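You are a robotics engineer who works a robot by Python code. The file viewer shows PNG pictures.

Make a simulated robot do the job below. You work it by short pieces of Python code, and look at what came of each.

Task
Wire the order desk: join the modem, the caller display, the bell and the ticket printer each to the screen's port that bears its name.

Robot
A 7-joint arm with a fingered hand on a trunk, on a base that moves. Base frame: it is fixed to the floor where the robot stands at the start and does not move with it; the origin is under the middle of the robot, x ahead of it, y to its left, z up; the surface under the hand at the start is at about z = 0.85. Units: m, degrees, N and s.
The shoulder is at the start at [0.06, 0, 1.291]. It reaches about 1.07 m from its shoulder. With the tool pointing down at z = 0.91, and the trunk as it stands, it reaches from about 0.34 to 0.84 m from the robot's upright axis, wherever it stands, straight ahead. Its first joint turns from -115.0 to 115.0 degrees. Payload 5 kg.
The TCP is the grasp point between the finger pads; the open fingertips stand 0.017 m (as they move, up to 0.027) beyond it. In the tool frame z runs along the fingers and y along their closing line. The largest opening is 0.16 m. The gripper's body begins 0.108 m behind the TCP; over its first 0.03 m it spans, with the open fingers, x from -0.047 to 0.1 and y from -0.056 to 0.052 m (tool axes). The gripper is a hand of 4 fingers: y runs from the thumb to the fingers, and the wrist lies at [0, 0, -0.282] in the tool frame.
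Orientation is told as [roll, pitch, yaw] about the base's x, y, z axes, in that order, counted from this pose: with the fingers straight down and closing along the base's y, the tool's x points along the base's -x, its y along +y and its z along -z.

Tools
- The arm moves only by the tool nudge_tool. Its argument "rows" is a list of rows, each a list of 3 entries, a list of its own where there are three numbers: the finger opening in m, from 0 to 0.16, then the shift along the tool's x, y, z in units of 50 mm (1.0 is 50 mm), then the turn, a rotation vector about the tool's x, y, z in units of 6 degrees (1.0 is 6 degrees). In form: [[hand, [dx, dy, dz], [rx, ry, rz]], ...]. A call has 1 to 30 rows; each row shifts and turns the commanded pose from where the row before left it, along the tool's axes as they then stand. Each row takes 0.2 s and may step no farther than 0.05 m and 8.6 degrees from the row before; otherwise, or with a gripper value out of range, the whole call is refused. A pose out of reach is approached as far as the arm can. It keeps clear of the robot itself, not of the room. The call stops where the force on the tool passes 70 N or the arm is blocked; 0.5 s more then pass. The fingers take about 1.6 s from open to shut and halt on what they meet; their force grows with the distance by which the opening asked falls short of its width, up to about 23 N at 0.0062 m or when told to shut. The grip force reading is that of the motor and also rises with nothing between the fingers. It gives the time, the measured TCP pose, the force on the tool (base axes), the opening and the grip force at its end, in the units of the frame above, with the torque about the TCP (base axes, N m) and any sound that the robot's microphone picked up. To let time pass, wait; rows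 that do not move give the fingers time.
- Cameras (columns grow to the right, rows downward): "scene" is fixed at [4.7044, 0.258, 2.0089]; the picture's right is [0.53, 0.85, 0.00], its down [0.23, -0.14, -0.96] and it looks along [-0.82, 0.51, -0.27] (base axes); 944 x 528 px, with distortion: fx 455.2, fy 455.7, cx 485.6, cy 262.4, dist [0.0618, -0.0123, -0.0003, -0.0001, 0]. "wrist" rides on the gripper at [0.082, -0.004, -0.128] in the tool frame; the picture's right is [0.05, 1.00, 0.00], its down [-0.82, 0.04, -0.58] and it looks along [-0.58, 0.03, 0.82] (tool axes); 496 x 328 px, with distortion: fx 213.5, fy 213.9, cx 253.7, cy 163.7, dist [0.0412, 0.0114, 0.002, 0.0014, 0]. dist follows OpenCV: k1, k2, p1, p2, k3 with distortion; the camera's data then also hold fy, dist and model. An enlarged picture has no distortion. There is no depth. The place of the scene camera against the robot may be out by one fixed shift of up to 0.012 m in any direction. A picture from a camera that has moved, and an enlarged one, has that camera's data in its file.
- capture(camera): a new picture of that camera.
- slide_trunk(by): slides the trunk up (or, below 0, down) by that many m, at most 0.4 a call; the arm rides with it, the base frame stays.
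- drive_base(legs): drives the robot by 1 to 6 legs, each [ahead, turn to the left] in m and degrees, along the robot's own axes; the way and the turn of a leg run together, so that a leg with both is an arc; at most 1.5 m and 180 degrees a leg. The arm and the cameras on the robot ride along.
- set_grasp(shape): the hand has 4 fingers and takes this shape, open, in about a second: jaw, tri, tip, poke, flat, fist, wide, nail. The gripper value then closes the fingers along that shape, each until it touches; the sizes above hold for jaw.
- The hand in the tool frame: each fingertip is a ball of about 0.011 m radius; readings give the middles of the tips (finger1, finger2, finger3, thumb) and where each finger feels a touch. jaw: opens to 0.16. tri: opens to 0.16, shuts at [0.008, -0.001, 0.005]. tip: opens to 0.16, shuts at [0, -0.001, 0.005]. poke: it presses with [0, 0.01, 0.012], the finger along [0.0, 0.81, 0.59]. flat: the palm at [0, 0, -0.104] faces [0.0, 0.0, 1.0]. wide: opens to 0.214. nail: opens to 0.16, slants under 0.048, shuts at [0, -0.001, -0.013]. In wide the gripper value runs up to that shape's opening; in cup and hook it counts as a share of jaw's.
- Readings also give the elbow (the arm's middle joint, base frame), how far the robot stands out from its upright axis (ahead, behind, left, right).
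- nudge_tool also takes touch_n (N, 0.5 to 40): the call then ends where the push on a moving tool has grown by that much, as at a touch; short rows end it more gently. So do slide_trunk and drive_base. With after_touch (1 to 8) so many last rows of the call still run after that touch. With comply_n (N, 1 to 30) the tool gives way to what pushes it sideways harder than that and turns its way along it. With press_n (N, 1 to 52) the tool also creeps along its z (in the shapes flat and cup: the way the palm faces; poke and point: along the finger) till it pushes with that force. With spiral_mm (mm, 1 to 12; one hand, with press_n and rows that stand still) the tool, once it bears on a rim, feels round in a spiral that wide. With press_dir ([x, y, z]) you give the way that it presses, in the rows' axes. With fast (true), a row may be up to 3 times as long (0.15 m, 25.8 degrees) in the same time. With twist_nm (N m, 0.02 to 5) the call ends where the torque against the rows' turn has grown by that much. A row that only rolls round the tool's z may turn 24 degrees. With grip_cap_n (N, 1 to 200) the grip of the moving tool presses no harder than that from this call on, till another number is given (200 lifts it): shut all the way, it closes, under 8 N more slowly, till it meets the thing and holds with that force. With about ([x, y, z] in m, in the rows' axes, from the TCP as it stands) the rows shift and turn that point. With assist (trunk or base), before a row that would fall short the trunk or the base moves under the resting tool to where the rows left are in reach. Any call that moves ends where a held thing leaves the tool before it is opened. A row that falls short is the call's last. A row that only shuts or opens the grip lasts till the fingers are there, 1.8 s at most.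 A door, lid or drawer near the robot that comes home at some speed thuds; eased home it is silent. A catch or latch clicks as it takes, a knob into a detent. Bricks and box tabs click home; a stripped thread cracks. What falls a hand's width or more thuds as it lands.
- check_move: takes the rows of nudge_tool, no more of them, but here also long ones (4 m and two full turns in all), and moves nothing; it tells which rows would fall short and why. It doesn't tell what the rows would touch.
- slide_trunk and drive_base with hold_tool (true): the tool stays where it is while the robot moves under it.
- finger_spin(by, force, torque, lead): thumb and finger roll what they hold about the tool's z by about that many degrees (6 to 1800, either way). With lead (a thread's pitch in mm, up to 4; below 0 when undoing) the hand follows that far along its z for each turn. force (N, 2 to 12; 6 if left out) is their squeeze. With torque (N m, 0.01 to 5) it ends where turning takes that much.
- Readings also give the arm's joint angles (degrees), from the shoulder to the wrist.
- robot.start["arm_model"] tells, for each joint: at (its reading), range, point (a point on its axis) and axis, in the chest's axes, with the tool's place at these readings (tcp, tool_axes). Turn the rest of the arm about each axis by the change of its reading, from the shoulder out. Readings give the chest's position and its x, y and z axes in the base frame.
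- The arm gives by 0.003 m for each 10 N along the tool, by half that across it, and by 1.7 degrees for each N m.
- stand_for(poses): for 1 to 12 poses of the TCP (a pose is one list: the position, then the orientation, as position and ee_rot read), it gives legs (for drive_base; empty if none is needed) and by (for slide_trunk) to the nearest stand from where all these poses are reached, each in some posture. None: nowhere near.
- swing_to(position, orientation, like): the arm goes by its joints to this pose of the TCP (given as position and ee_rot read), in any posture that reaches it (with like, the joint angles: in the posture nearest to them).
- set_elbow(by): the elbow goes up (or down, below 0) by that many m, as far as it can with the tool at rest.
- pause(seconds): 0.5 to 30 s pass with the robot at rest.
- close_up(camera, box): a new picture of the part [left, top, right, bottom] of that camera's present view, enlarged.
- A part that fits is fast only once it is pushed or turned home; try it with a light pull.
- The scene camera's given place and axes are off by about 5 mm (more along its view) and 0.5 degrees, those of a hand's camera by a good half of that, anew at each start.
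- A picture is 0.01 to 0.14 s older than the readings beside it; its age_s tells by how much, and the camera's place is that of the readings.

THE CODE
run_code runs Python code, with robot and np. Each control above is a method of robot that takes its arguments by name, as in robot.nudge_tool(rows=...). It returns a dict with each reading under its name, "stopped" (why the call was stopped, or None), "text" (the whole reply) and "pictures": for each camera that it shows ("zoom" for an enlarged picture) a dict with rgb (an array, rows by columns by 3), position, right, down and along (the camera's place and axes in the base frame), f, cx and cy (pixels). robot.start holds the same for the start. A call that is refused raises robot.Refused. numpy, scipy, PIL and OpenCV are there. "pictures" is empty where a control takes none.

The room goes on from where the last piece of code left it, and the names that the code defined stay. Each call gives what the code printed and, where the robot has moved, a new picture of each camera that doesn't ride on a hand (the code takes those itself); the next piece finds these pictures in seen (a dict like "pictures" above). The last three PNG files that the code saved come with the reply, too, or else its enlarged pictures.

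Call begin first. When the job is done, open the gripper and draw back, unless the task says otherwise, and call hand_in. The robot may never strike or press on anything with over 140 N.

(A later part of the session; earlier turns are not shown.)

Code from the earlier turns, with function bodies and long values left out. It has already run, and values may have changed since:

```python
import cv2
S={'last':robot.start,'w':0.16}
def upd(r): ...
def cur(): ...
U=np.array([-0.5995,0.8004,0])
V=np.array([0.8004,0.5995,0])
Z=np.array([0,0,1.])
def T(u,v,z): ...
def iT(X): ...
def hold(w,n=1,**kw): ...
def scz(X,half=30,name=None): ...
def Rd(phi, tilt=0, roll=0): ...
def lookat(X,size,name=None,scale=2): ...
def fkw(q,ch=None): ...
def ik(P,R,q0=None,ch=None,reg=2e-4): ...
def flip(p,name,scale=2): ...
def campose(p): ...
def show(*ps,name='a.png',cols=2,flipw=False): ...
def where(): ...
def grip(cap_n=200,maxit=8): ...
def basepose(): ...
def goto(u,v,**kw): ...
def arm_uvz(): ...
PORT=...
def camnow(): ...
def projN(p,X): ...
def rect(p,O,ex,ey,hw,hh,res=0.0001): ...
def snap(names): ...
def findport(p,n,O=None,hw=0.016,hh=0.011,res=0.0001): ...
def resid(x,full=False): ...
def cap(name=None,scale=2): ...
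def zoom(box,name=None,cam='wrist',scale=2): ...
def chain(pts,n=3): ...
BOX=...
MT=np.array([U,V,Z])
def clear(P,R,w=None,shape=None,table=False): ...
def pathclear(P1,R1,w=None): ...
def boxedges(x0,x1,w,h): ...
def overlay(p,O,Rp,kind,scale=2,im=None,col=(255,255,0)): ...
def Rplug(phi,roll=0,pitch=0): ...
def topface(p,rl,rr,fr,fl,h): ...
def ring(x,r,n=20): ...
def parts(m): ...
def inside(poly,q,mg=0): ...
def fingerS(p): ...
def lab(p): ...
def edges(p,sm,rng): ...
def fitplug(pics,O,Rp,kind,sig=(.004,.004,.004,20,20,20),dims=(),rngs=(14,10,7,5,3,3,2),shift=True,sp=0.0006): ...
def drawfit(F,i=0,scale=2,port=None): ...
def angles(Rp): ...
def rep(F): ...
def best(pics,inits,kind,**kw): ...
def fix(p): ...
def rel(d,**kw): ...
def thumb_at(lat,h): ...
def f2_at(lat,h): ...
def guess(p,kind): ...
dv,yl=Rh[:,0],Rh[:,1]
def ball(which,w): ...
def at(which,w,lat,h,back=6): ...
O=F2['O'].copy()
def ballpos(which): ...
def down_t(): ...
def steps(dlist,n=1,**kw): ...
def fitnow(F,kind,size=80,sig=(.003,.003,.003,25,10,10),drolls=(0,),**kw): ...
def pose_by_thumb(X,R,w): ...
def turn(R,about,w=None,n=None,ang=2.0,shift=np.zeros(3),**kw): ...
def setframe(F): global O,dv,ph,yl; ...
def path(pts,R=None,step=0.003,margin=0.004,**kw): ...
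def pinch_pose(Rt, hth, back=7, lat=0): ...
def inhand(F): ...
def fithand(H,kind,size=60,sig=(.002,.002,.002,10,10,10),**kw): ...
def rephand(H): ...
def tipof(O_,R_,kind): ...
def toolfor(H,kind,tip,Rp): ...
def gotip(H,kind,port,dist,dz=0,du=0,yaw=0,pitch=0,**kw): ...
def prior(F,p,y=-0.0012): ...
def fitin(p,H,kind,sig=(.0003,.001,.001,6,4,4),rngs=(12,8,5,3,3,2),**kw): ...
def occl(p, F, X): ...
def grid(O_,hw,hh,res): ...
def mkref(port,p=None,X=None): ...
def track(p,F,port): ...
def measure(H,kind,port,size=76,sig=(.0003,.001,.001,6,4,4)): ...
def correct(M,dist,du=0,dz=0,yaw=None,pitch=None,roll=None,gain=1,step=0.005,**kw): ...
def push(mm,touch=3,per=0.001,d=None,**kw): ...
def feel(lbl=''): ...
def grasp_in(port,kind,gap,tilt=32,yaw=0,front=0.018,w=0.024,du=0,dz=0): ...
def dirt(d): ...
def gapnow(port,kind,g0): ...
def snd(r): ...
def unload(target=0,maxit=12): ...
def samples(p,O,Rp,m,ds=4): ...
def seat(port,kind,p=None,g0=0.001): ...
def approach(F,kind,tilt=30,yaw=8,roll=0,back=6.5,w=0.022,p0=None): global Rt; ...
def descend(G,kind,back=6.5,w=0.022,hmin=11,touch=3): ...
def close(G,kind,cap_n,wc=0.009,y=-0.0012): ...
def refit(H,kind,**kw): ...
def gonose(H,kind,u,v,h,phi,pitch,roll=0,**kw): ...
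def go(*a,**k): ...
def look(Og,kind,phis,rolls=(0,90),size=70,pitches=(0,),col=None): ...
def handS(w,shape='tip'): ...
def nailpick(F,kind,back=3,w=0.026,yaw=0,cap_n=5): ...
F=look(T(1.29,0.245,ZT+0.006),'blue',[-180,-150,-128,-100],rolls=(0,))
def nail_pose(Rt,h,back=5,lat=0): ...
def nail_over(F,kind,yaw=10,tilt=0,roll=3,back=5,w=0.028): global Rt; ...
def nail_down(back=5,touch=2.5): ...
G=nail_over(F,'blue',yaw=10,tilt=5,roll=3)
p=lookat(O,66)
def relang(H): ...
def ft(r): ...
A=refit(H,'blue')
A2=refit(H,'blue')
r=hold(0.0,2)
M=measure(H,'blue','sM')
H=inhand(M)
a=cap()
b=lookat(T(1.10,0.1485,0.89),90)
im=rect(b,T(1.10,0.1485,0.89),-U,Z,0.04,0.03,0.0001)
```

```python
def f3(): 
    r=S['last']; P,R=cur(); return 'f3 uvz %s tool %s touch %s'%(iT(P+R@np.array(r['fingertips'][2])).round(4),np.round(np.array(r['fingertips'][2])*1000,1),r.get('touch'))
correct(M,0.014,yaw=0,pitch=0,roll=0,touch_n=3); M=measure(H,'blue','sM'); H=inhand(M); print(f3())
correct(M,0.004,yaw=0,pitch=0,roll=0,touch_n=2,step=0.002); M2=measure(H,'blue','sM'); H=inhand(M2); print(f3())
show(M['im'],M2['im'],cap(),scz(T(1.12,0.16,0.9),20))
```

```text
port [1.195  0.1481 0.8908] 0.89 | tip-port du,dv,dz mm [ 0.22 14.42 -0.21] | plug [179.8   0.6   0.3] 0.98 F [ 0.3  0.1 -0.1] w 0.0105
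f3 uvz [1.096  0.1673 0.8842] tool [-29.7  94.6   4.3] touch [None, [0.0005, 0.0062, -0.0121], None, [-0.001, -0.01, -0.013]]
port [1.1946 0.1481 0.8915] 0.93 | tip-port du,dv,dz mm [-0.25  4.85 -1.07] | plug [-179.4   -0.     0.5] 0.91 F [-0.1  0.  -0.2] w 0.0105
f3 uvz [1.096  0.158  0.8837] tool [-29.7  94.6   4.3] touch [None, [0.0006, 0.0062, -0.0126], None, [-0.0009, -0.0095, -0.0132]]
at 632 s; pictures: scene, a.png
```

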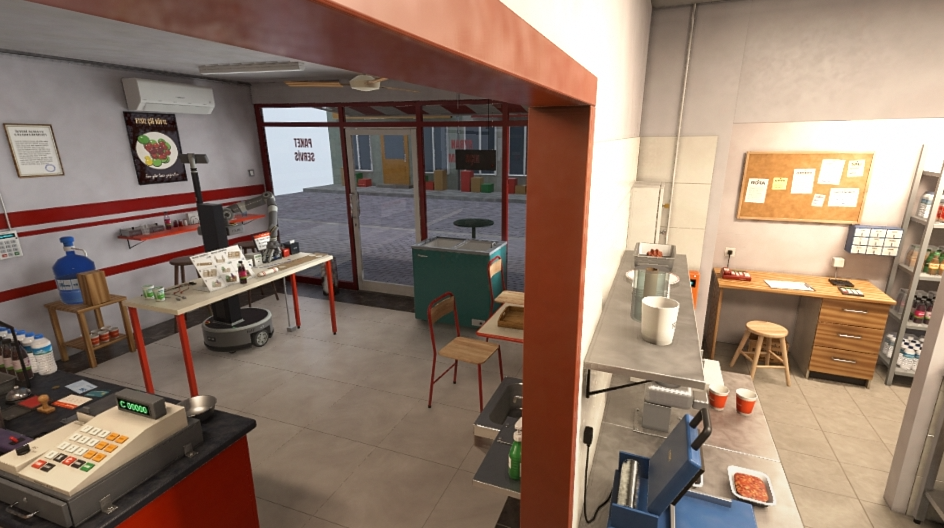

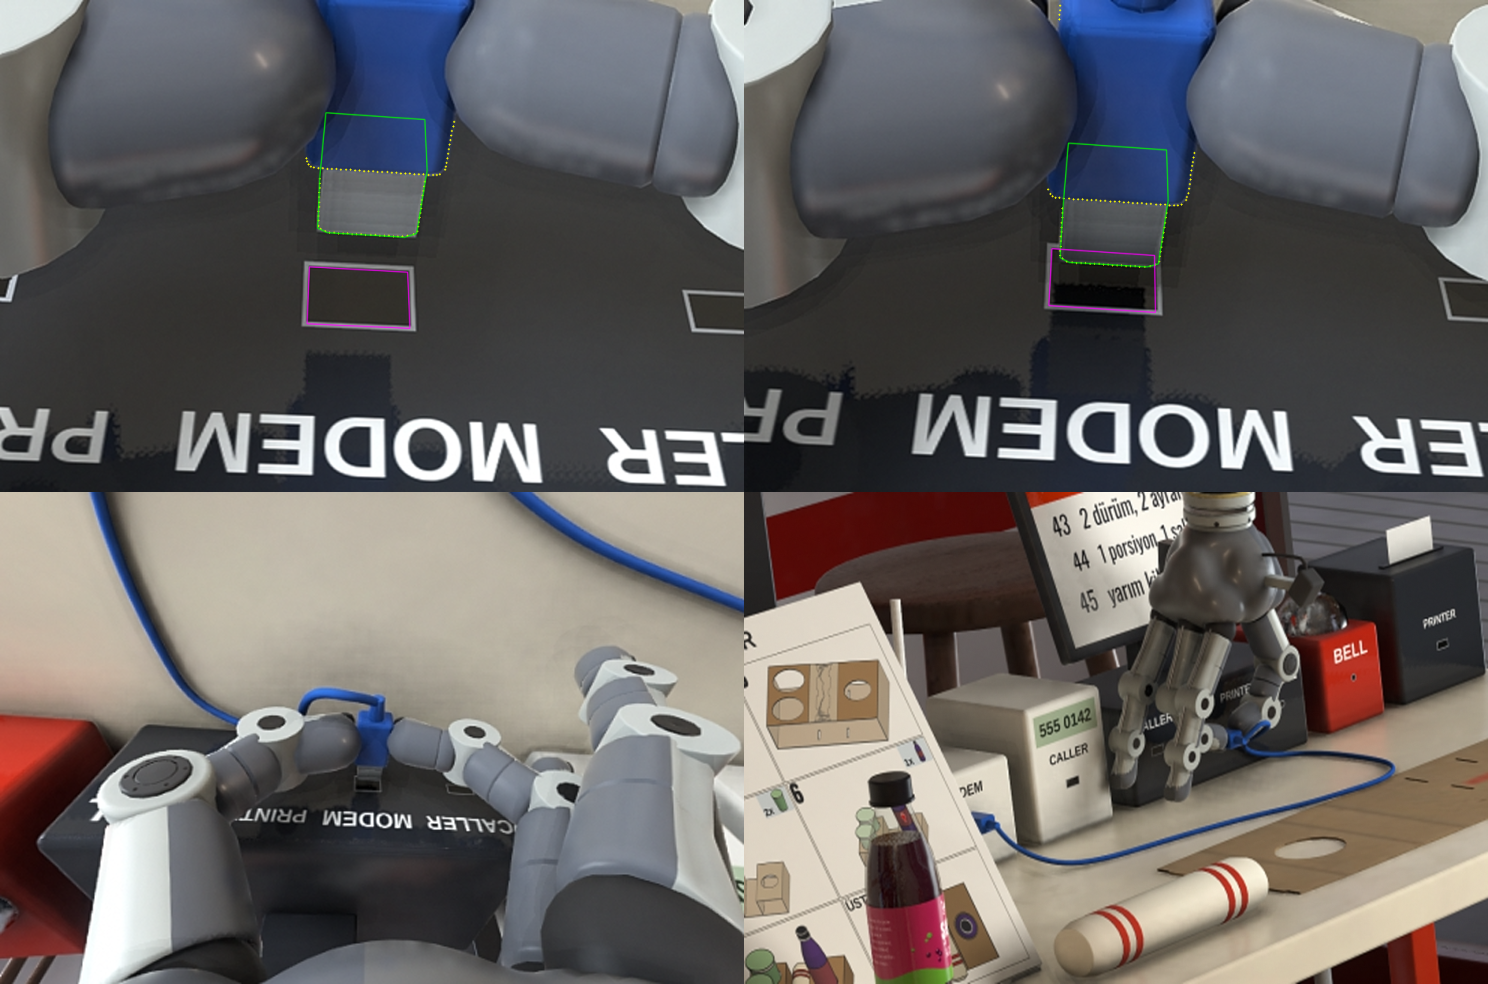

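```python
M=measure(H,'blue','sM'); H=inhand(M); print(np.round(H[0]*1000,1))
correct(M,0.002,step=0.001); M=measure(H,'blue','sM'); print(f3())
for i in range(3):
    r=push(2.5,3); print(f3(),np.round(MT@r['ft_torque'],2))
    if r['stopped']: break
M2=measure(H,'blue','sM'); print(np.round(inhand(M2)[0]*1000,1))
show(M['im'],M2['im'])
```

```text
port [1.1946 0.1481 0.8915] 0.93 | tip-port du,dv,dz mm [-0.44  4.35 -1.22] | plug [-179.3   -0.1    0.3] 0.92 F [0.2 0.6 0.1] w 0.0105
[-3.9 -2.1 -7.4]
port [1.1965 0.1481 0.8917] 0.93 | tip-port du,dv,dz mm [ 0.8   2.95 -0.03] | plug [-179.6   -0.2   -0.5] 0.96 F [ 0.1  3.2 -0.4] w 0.0105
f3 uvz [1.0992 0.1565 0.885 ] tool [-29.2  94.3   4.2] touch [None, [-0.0008, 0.0062, -0.0115], [-0.0405, 0.0782, -0.0392], [-0.0012, -0.0105, -0.0131]]
push [-1.1  1.4 -0.3] F [-0.7  4.2 -0.4] stopped in row 3: the force on the tool  | sound: []
f3 uvz [1.0981 0.1581 0.8845] tool [-29.2  94.3   4.2] touch [None, [0.0003, 0.0061, -0.0121], [-0.0402, 0.0778, -0.0388], [-0.0007, -0.0098, -0.0133]] [0.09 0.07 0.24]
port [1.1956 0.1481 0.8908] 0.85 | tip-port du,dv,dz mm [1.27 3.44 0.95] | plug [-179.1   -0.5   -0.1] 0.92 F [ 0.   2.5 -0.2] w 0.0105
[-3.9 -2.1 -7.4]
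at 636 s; pictures: scene, a.png
```

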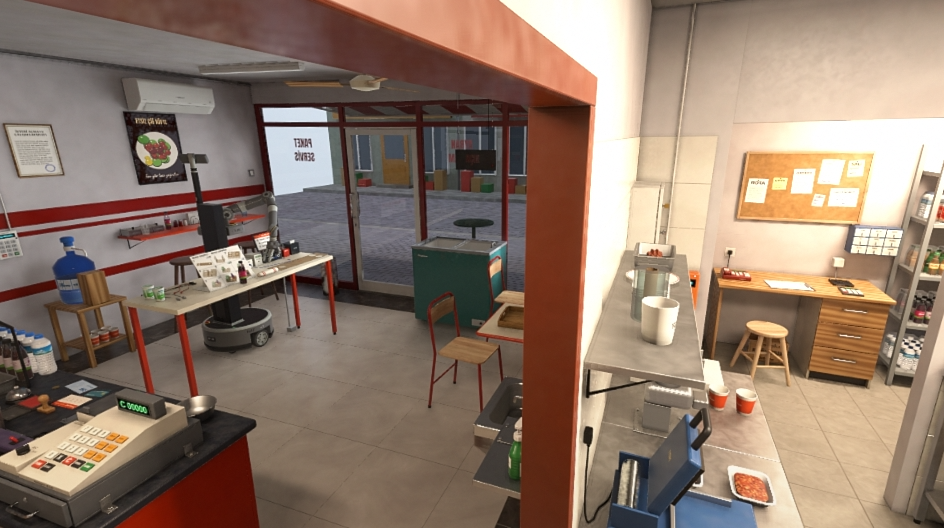

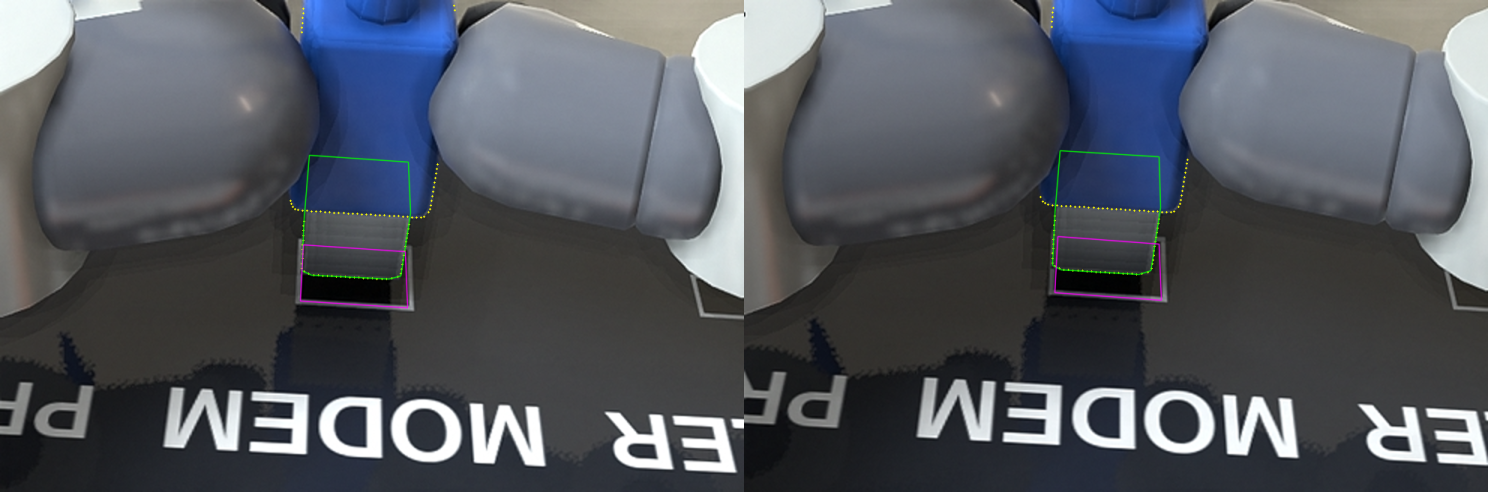

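```python
steps([V*0.001]*3); M=measure(H,'blue','sM')
correct(M,0.005,yaw=8,pitch=0,roll=0); M=measure(H,'blue','sM'); H=inhand(M); print(f3(),relang(H))
correct(M,0.002,du=-0.0002,step=0.001); M=measure(H,'blue','sM'); print(f3())
show(M['im'],cap())
```

```text
port [1.1956 0.1481 0.8911] 0.92 | tip-port du,dv,dz mm [ 0.94  4.27 -0.13] | plug [-179.7   -0.4   -0.1] 0.95 F [ 0.   0.5 -0.2] w 0.0105
port [1.1966 0.1481 0.892 ] 0.93 | tip-port du,dv,dz mm [-1.38  5.62 -0.21] | plug [-172.2    0.2    0.1] 0.94 F [-0.3  0.  -0.3] w 0.0105
f3 uvz [1.0991 0.1722 0.8847] tool [-29.2  94.3   4.2] touch [None, [-0.0005, 0.0056, -0.012], None, [-0.0009, -0.01, -0.0127]] [3.2 4.9 1.4]
port [1.1952 0.1481 0.8914] 0.92 | tip-port du,dv,dz mm [0.24 2.55 0.42] | plug [-171.7    0.2    0.3] 0.91 F [0.  0.2 0.2] w 0.0105
f3 uvz [1.0996 0.1699 0.8839] tool [-29.2  94.3   4.2] touch [None, [0.0003, 0.0063, -0.0126], None, [-0.0017, -0.0096, -0.0136]]
at 641 s; pictures: scene, a.png
```

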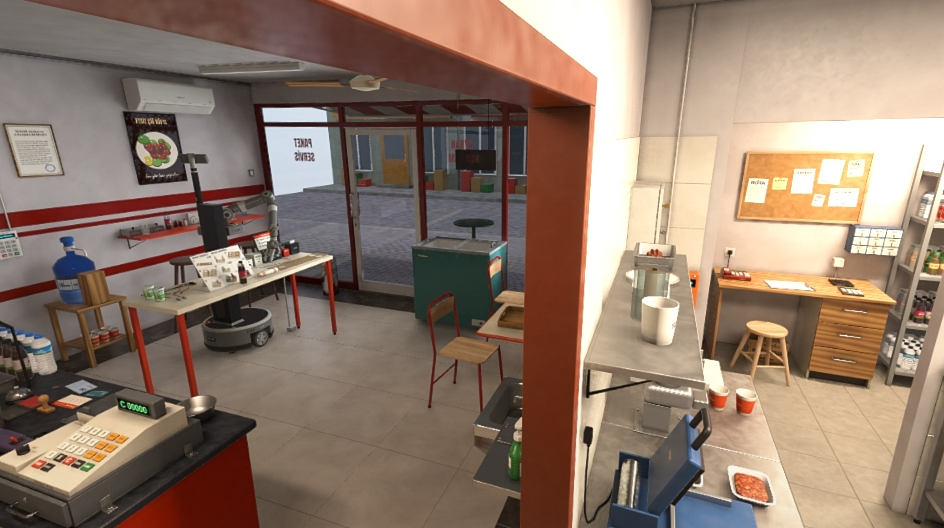

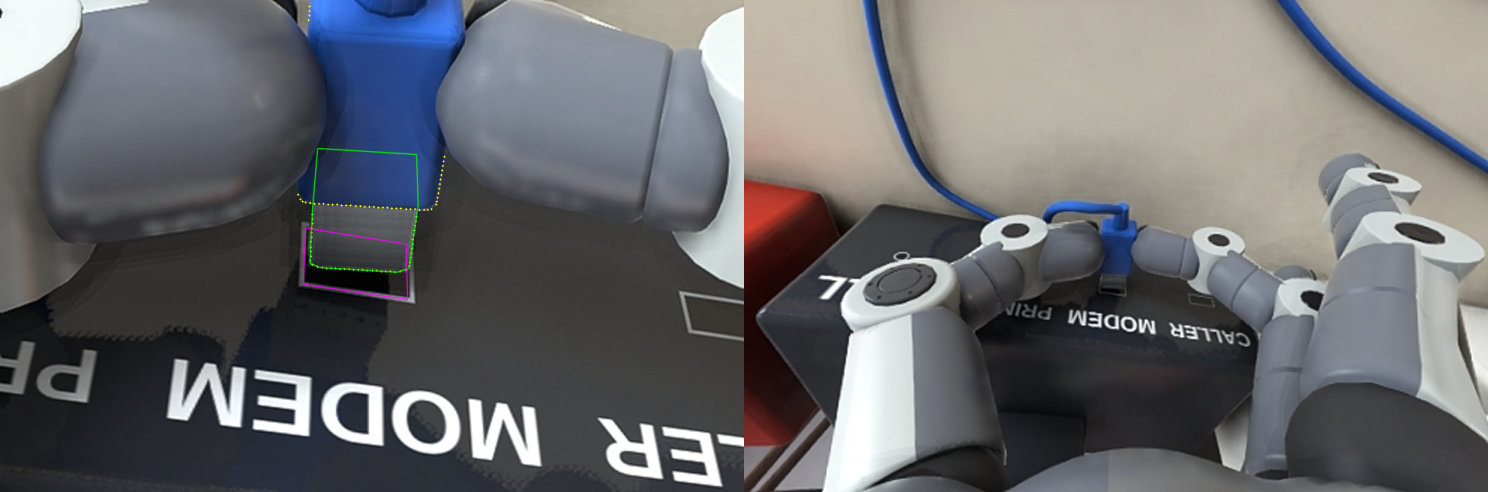

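```python
r=push(8,3); print(f3(),np.round(MT@r['ft_torque'],2))
M2=measure(H,'blue','sM'); print(np.round(inhand(M2)[0]*1000,1),relang(inhand(M2)))
show(M2['im'],cap())
```

```text
push [ 1.6 -6.1  0.3] F [-0.6  1.3 -0.6] stopped in row 8: the force on the tool  | sound: []
f3 uvz [1.1011 0.1638 0.8842] tool [-29.2  94.3   4.2] touch [None, [0.0001, 0.0059, -0.0124], None, [-0.0003, -0.0101, -0.013]] [ 0.01 -0.    0.03]
port [1.1965 0.1481 0.8907] 0.94 | tip-port du,dv,dz mm [-0.17 -2.84 -1.28] | plug [-171.4    4.1   -1.1] 0.81 F [-1.   1.3  0.5] w 0.0104
[-3.9 -1.9 -7.7] [2.7 8.9 2.5]
at 643 s; pictures: scene, a.png
```

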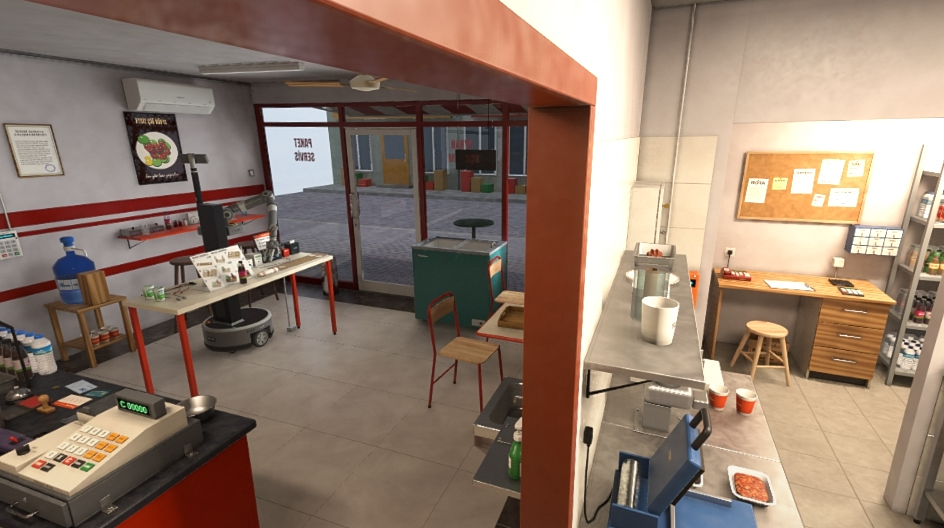

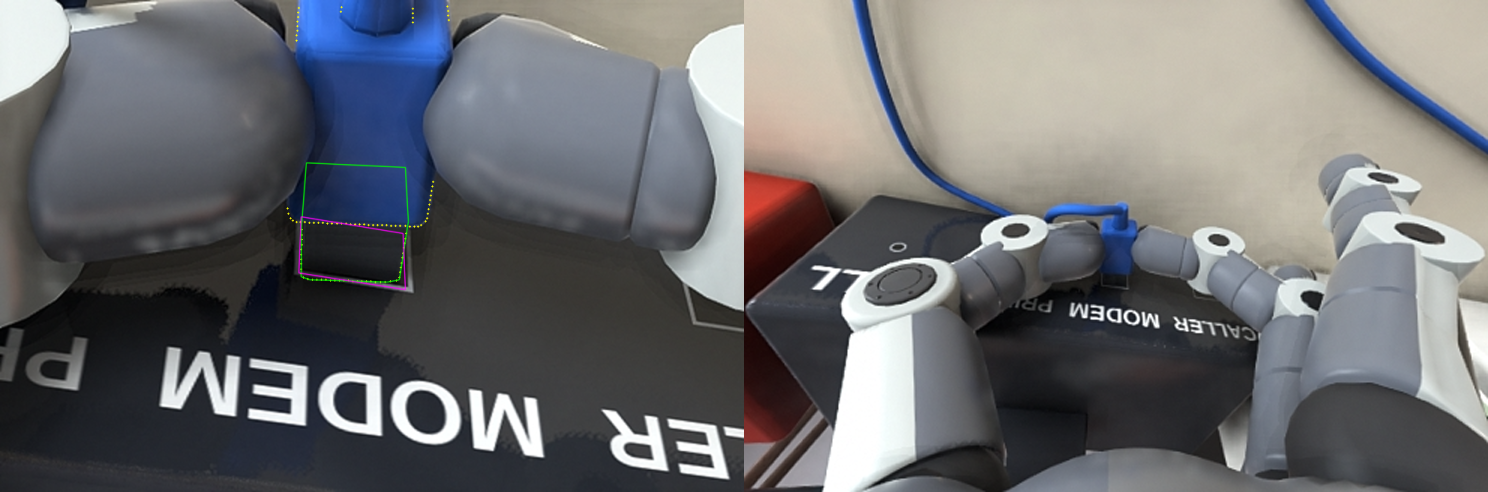

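```python
def meas_in(H,kind,port,size=76):
    S['notongue']=True
    try:
        r=upd(robot.pause(seconds=0.5)); P,R=cur()
        p=lookat(P+R@H[0]-V*0.004+Z*0.004,size)
        F=fitin(p,H,kind,sig=(.0005,.001,.0005,6,4,4),rngs=(9,6,4,3,2,2)); F['im']=drawfit(F)
    finally: S['notongue']=False
    X,s_=track(p,F,port); tip=tipof(F['O'],F['R'],kind); e=MT@(tip-X); F['X']=X;F['tip']=tip;F['e']=e; Hn=inhand(F)
    print('tip-port',np.round(e*1000,1),'%.2f'%s_,'plug',angles(F['R']),'%.2f'%F['score'],'inhand',np.round(Hn[0]*1000,1),relang(Hn),'F',np.round(MT@r['mean force'],1),'w',r['width'],'f3' if r['touch'] and r['touch'][2] else '')
    return F
M=meas_in(H,'blue','sM'); ims=[M['im']]
for i in range(3):
    steps([-U*0.00075]*2); M=meas_in(inhand(M),'blue','sM'); ims.append(M['im'])
    if abs((MT@S['last']['mean force'])[0])>5: break
show(*ims)
```

```text
tip-port [-0.3 -2.8  0.1] 0.94 plug [-171.2   -0.4   -0.7] 0.92 inhand [-3.8 -1.9 -7.1] [2.4 4.3 2.3] F [0.  1.  0.1] w 0.0104 
tip-port [-0.3 -3.2 -0.3] 0.97 plug [-172.7    0.2   -1.4] 0.91 inhand [-3.9 -2.  -7. ] [3.8 4.9 2.8] F [ 0.3 -0.6 -0.6] w 0.0104 
tip-port [-0.5 -3.7 -0.6] 0.96 plug [-173.9   -0.3   -1.2] 0.92 inhand [-3.8 -2.2 -6.8] [5.  4.5 2.6] F [1.1 1.2 0. ] w 0.0104 
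tip-port [-0.7 -4.  -1.4] 0.95 plug [-175.7    1.9   -2.2] 0.85 inhand [-3.8 -2.4 -6.9] [6.8 6.9 3.5] F [2.5 1.3 0.2] w 0.0104
at 647 s; pictures: scene, a.png
```

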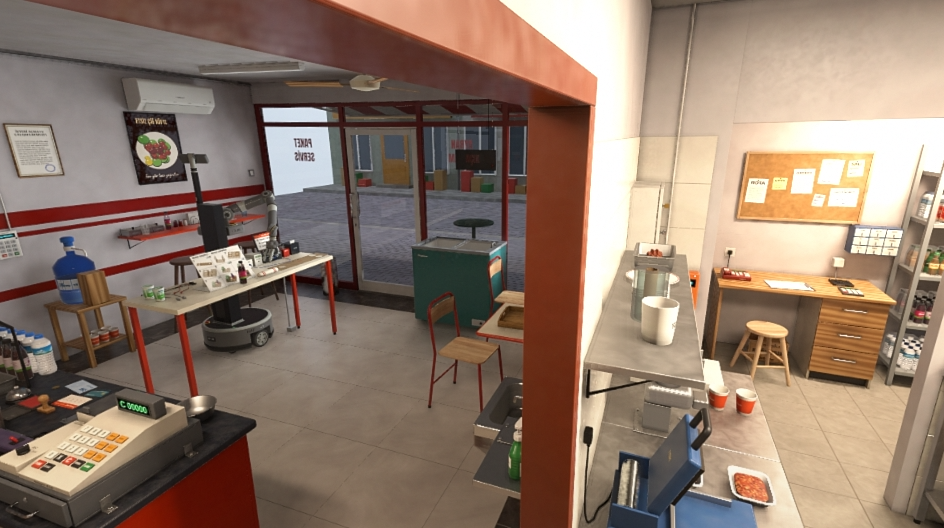

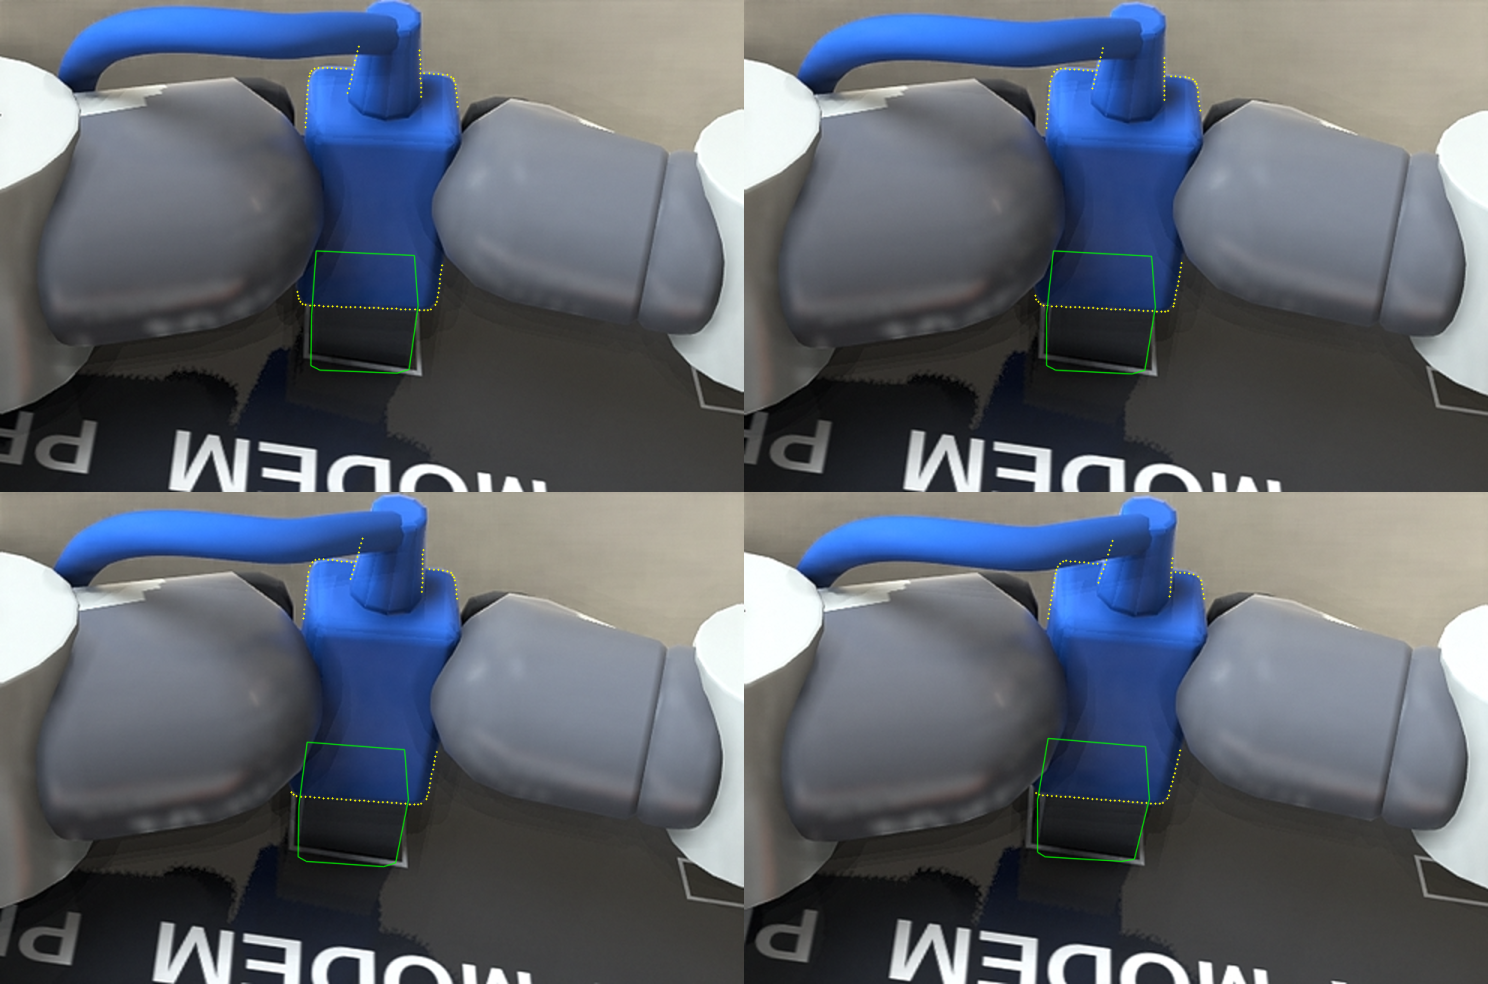

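```python
steps([-U*0.0005]*2); M=meas_in(inhand(M),'blue','sM'); ims=[M['im']]
for i in range(2):
    r=steps([-V*0.001]*2); print(f3()); M=meas_in(inhand(M),'blue','sM'); ims.append(M['im'])
    if (MT@S['last']['mean force'])[1]>7: break
show(*ims)
```

```text
tip-port [-0.5 -3.4 -1. ] 0.95 plug [-177.4    1.7   -1.7] 0.81 inhand [-3.9 -2.7 -6.8] [8.3 6.5 2.9] F [3.4 1.3 0.2] w 0.0104 
f3 uvz [1.0954 0.1627 0.8859] tool [-29.2  94.3   4.2] touch [None, [0.0009, 0.0066, -0.0122], None, [-0.0015, -0.0108, -0.011]]
tip-port [-0.4 -3.7 -0.4] 0.95 plug [-177.9    0.3   -1.6] 0.80 inhand [-3.7 -2.8 -6.7] [8.8 5.2 3. ] F [4.3 3.9 0.6] w 0.0104 
f3 uvz [1.0943 0.1607 0.8858] tool [-29.2  94.3   4.2] touch [None, [0.0017, 0.0065, -0.0117], None, [-0.0024, -0.011, -0.0096]]
tip-port [-0.4 -6.2 -1. ] 0.98 plug [-178.9    1.3   -2. ] 0.80 inhand [-3.4 -2.8 -6.7] [10.   6.3  3.1] F [3.9 3.7 0.8] w 0.0104
at 651 s; pictures: scene, a.png
```

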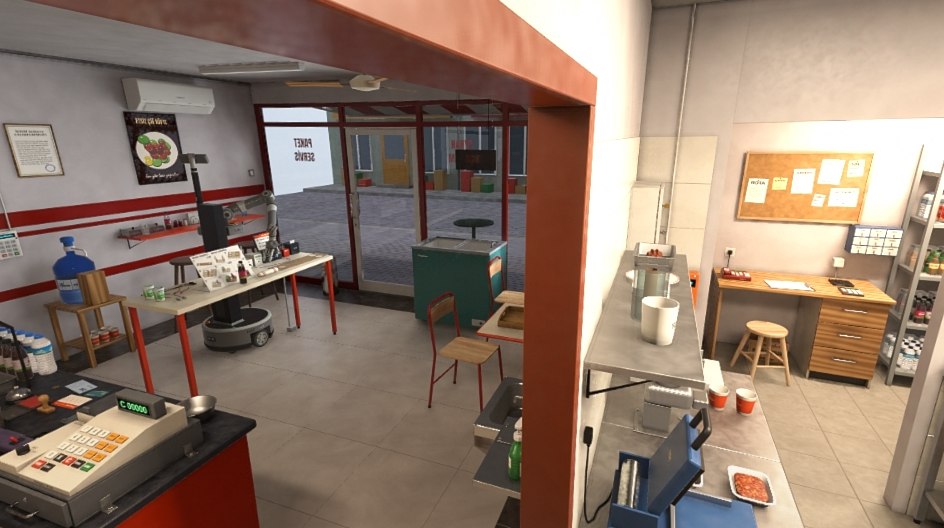

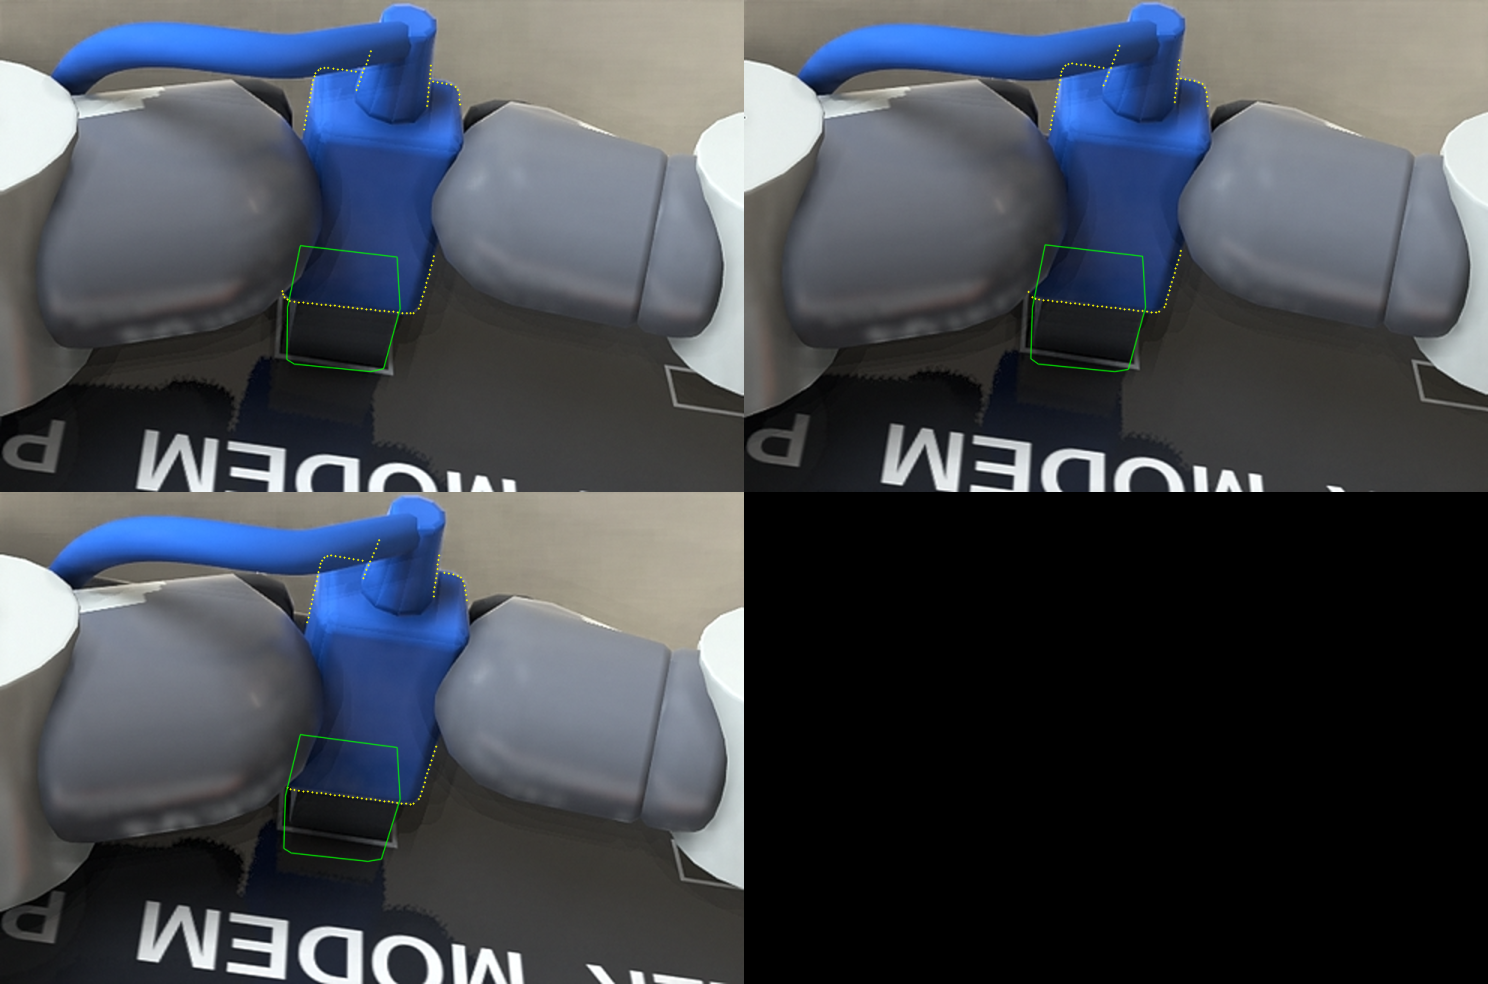

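```python
ims=[]
for i in range(2):
    r=steps([-V*0.001]*2); print(f3()); M=meas_in(inhand(M),'blue','sM'); ims.append(M['im'])
    if (MT@S['last']['mean force'])[1]>7 or S['last']['touch'][2]: break
show(*ims)
```

```text
f3 uvz [1.0956 0.1589 0.8843] tool [-29.2  94.3   4.2] touch [None, [0.0009, 0.0062, -0.0117], None, [-0.0019, -0.0106, -0.0123]]
tip-port [-0.5 -6.8 -0.5] 0.97 plug [-177.9   -0.2   -1.2] 0.84 inhand [-3.2 -2.7 -6.8] [8.9 4.7 2.6] F [3.5 5.1 1.5] w 0.0105 
f3 uvz [1.0951 0.1586 0.8849] tool [-29.2  94.3   4.2] touch [None, [0.001, 0.006, -0.0115], [-0.0402, 0.0961, 0.0054], [-0.0021, -0.011, -0.0117]]
tip-port [-0.4 -7.6 -0.9] 0.98 plug [-178.2    0.9   -2. ] 0.80 inhand [-3.  -2.7 -6.7] [9.2 6.  3.2] F [3.1 7.5 0.4] w 0.0105 f3
at 653 s; pictures: scene, a.png
```

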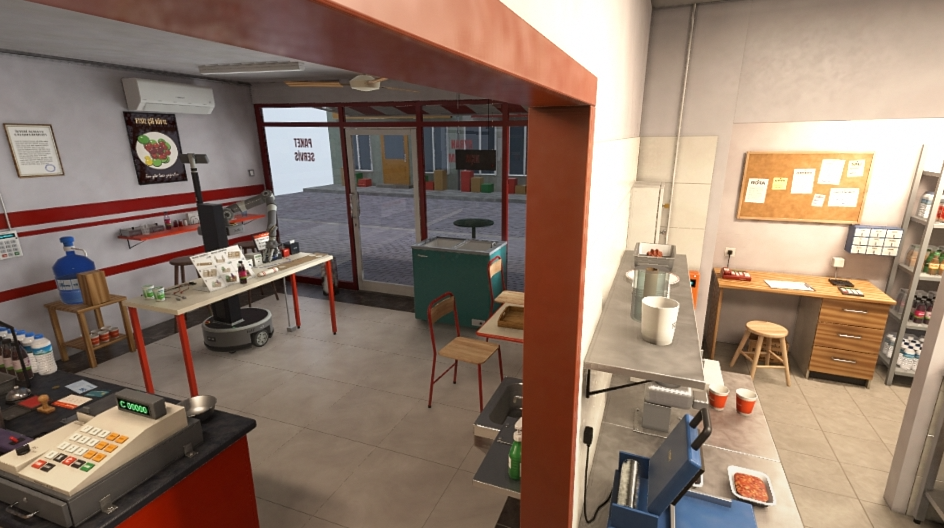

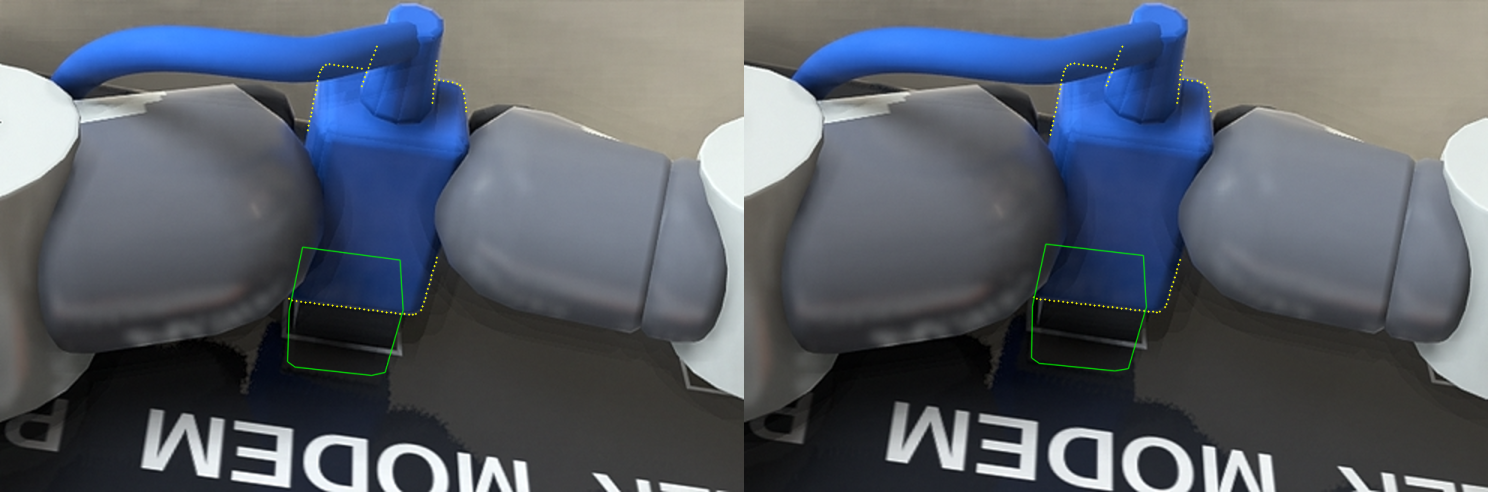

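```python
def unload3(tv=0.5,maxit=8,ku=0.0008,kz=0.0004):
    for i in range(maxit):
        f=MT@upd(robot.pause(seconds=0.5))['mean force']; e=f-np.array([0,tv,0])
        if abs(e).max()<1.2: break
        d=np.clip(e*np.array([ku,0.0004,kz]),-0.003,0.004); steps([MT.T@d/3]*3)
    print('unload',iT(cur()[0]).round(4),f.round(1)); return f
unload3(1.0)
M=meas_in(inhand(M),'blue','sM')
r=hold(0.016,4); r=hold(0.024,4); print(ft(r),r['touch'],r['contact_force'])
a=lookat(T(*PORT['sM'])+V*0.018,76)
r=steps([V*0.002+Z*0.004]*8); print(r['touch'],r['contact_force'])
go(1.1956,0.20,0.925,Rd(-180,-10),w=0.05,margin=0.003)
upd(robot.pause(seconds=0.5)); F=seat('sM','blue',g0=0.005)
show(M['im'],a,F['im'],cap())
```

```text
unload [1.1954 0.1694 0.8848] [0.4 0.3 0.1]
tip-port [-0.5 -7.1 -0.5] 0.98 plug [-175.7    0.8   -1.3] 0.80 inhand [-3.3 -2.4 -6.9] [7.  5.7 2.6] F [0.3 1.2 0.1] w 0.0099 
w 0.0246 g 0.1 f1 [30.2, 125.0, -15.6] f2 [-0.2, 21.8, -12.4] f3 [-30.6, 124.2, -15.1] th [-0.3, -26.3, -13.4] [None, None, None, [-0.0131, -0.0637, -0.0414]] [0.7, 0.6, 0.2]
Traceback (most recent call last):
  File "code103", line 11, in <module>
    r=steps([V*0.002+Z*0.004]*8); print(r['touch'],r['contact_force'])
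                                        ~^^^^^^^^^
KeyError: 'touch'
at 663 s; pictures: scene, 781_zoom.png, 784_zoom.png
```

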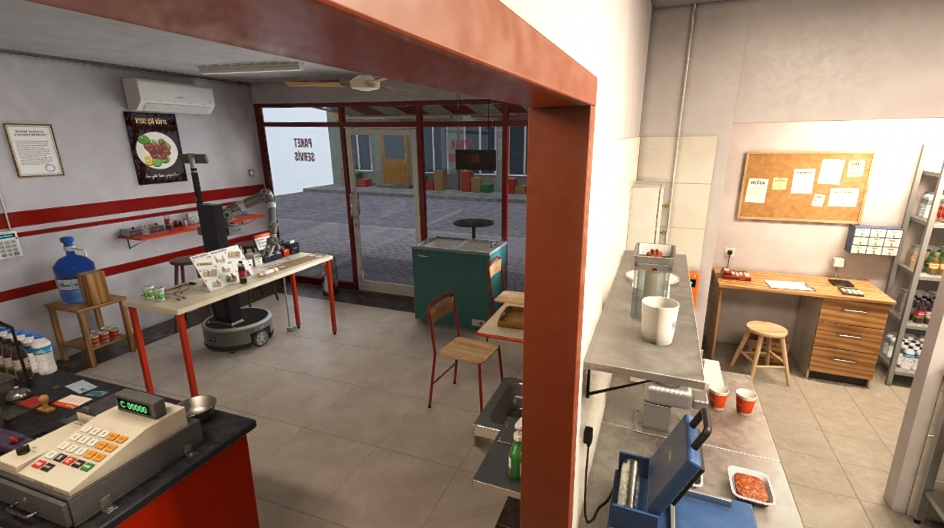

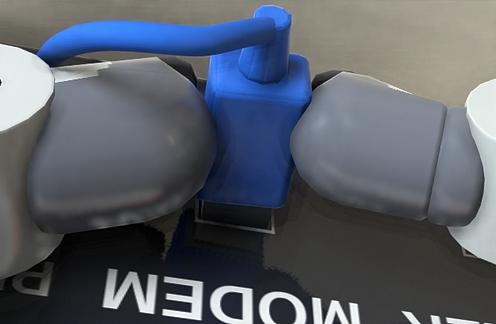

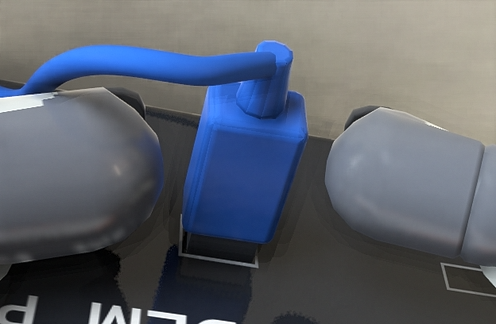

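```python
go(1.1956,0.20,0.925,Rd(-180,-10),w=0.05,margin=0.003)
upd(robot.pause(seconds=0.5)); F=seat('sM','blue',g0=0.005); a=cap()
go(1.1956,0.22,0.935,Rd(-180,10),margin=0.003)
upd(robot.set_grasp(shape='tip')); S['w']=S['last']['width']; print(S['w']); hold(0.026,6)
show(F['im'],a)
```

```text
go [1.1954 0.1996 0.9257] clr 0.0054 f3 caller F [0.0, -0.7, -0.8] J [34, 58, -55, 126, 78, 47, 14]  
sM gap body-face mm 5.97 ray shift -0.1 [-178.8    0.6    0.2] 0.97 0.98
go [1.1953 0.2209 0.9323] clr 0.0091 f3 caller F [0.5, 0.0, 0.0] J [43, 64, -55, 104, 40, 71, 34]  
0.1596
at 670 s; pictures: scene, a.png
```

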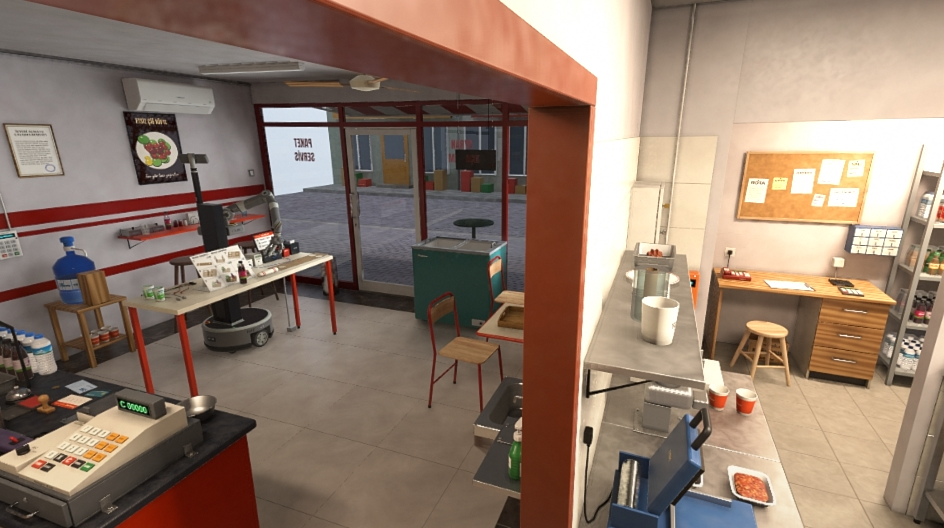

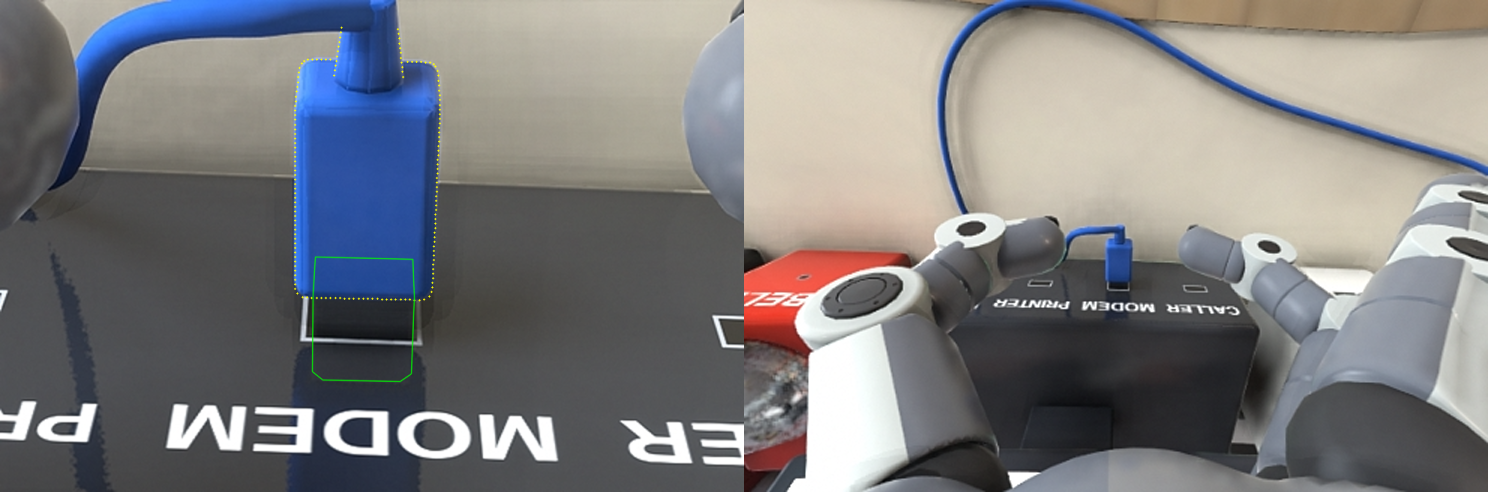

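```python
BOX['caller'][1]=1.091; BOX['sbase'][0]=1.117
def pose_in(port,gap,tilt,yaw,roll=0,front=0.019,du=0,dz=0):
    Rt=Rd(-180+yaw,tilt,roll); Q=T(*PORT[port])+V*(gap+front)+U*du+Z*dz; return Q-Rt@np.array([0,-0.001,0.005]),Rt
for tilt in (32,40,48):
  for yaw in (4,6,8,10):
    for roll in (0,8):
        P,R=pose_in('sM',0,tilt,yaw,roll); print(tilt,yaw,roll,clear(P,R,0.012,'tip',table=True)[:3])
```

```text
32 4 0 [(np.float64(0.0011), 'f3', 'caller'), (np.float64(0.0049), 'thumb', 'sbase'), (np.float64(0.0084), 'f2', 'sbase')]
32 4 8 [(np.float64(0.0007), 'f3', 'caller'), (np.float64(0.0049), 'thumb', 'sbase'), (np.float64(0.0084), 'f2', 'sbase')]
32 6 0 [(np.float64(0.0043), 'thumb', 'sbase'), (np.float64(0.0055), 'f3', 'caller'), (np.float64(0.009), 'f2', 'sbase')]
32 6 8 [(np.float64(0.0043), 'thumb', 'sbase'), (np.float64(0.0049), 'f3', 'caller'), (np.float64(0.009), 'f2', 'sbase')]
32 8 0 [(np.float64(0.0037), 'thumb', 'sbase'), (np.float64(0.0096), 'f2', 'sbase'), (np.float64(0.0099), 'f3', 'caller')]
32 8 8 [(np.float64(0.0037), 'thumb', 'sbase'), (np.float64(0.0092), 'f3', 'caller'), (np.float64(0.0096), 'f2', 'sbase')]
32 10 0 [(np.float64(0.003), 'thumb', 'sbase'), (np.float64(0.0102), 'f2', 'sbase'), (np.float64(0.0144), 'f3', 'caller')]
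32 10 8 [(np.float64(0.003), 'thumb', 'sbase'), (np.float64(0.0102), 'f2', 'sbase'), (np.float64(0.0134), 'f3', 'caller')]
40 4 0 [(np.float64(0.005), 'thumb', 'sbase'), (np.float64(0.0057), 'f3', 'caller'), (np.float64(0.0082), 'f2', 'sbase')]
40 4 8 [(np.float64(0.005), 'thumb', 'sbase'), (np.float64(0.0053), 'f3', 'caller'), (np.float64(0.0082), 'f2', 'sbase')]
40 6 0 [(np.float64(0.0044), 'thumb', 'sbase'), (np.float64(0.0089), 'f2', 'sbase'), (np.float64(0.0101), 'f3', 'caller')]
40 6 8 [(np.float64(0.0044), 'thumb', 'sbase'), (np.float64(0.0089), 'f2', 'sbase'), (np.float64(0.0095), 'f3', 'caller')]
40 8 0 [(np.float64(0.0038), 'thumb', 'sbase'), (np.float64(0.0095), 'f2', 'sbase'), (np.float64(0.0145), 'f3', 'caller')]
40 8 8 [(np.float64(0.0038), 'thumb', 'sbase'), (np.float64(0.0095), 'f2', 'sbase'), (np.float64(0.0137), 'f3', 'caller')]
40 10 0 [(np.float64(0.0031), 'thumb', 'sbase'), (np.float64(0.0101), 'f2', 'sbase'), (np.float64(0.0189), 'f3', 'caller')]
40 10 8 [(np.float64(0.0032), 'thumb', 'sbase'), (np.float64(0.0101), 'f2', 'sbase'), (np.float64(0.0179), 'f3', 'caller')]
48 4 0 [(np.float64(0.0051), 'thumb', 'sbase'), (np.float64(0.0081), 'f2', 'sbase'), (np.float64(0.0105), 'f3', 'caller')]
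48 4 8 [(np.float64(0.0051), 'thumb', 'sbase'), (np.float64(0.0081), 'f2', 'sbase'), (np.float64(0.0101), 'f3', 'caller')]
48 6 0 [(np.float64(0.0045), 'thumb', 'sbase'), (np.float64(0.0088), 'f2', 'sbase'), (np.float64(0.0149), 'f3', 'caller')]
48 6 8 [(np.float64(0.0045), 'thumb', 'sbase'), (np.float64(0.0088), 'f2', 'sbase'), (np.float64(0.0142), 'f3', 'caller')]
48 8 0 [(np.float64(0.0039), 'thumb', 'sbase'), (np.float64(0.0094), 'f2', 'sbase'), (np.float64(0.0193), 'f3', 'caller')]
48 8 8 [(np.float64(0.0039), 'thumb', 'sbase'), (np.float64(0.0094), 'f2', 'sbase'), (np.float64(0.0184), 'f3', 'caller')]
48 10 0 [(np.float64(0.0032), 'thumb', 'sbase'), (np.float64(0.01), 'f2', 'sbase'), (np.float64(0.0202), 'f1', 'table')]
48 10 8 [(np.float64(0.0033), 'thumb', 'sbase'), (np.float64(0.01), 'f2', 'sbase'), (np.float64(0.0226), 'f3', 'caller')]
at 670 s; pictures: none, as the robot has not moved
```

```python
P,Rt=pose_in('sM',0.006,42,7,0,0.0195)
go(*iT(P+Z*0.035+V*0.014),Rt,w=0.026,margin=0.002,ang=5); go(*iT(P),margin=0.001,step=0.005,touch_n=4)
print(S['last'].get('touch'))
upd(robot.pause(seconds=0.5)); a=lookat(T(*PORT['sM'])+V*0.018,76)
G=gapnow('sM','blue',0.006); print(np.round(inhand(G)[0]*1000,1),relang(inhand(G)))
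show(drawfit(G),cap())
```

```text
go [1.1961 0.1908 0.9327] clr 0.0238 thumb sbase F [0.7, 0.3, 0.7] J [56, 75, -45, 76, 2, 110, 29]  
go [1.1964 0.1754 0.8933] clr 0.0098 thumb sbase F [-0.1, -0.3, -0.3] J [56, 78, -44, 78, 7, 105, 30]  
None
  gap 5.46 [179.8   1.4   0.4] 0.87 0.95
[-4.6 -0.7  6.5] [ 7.5 43.6 -0.6]
at 675 s; pictures: scene, a.png
```

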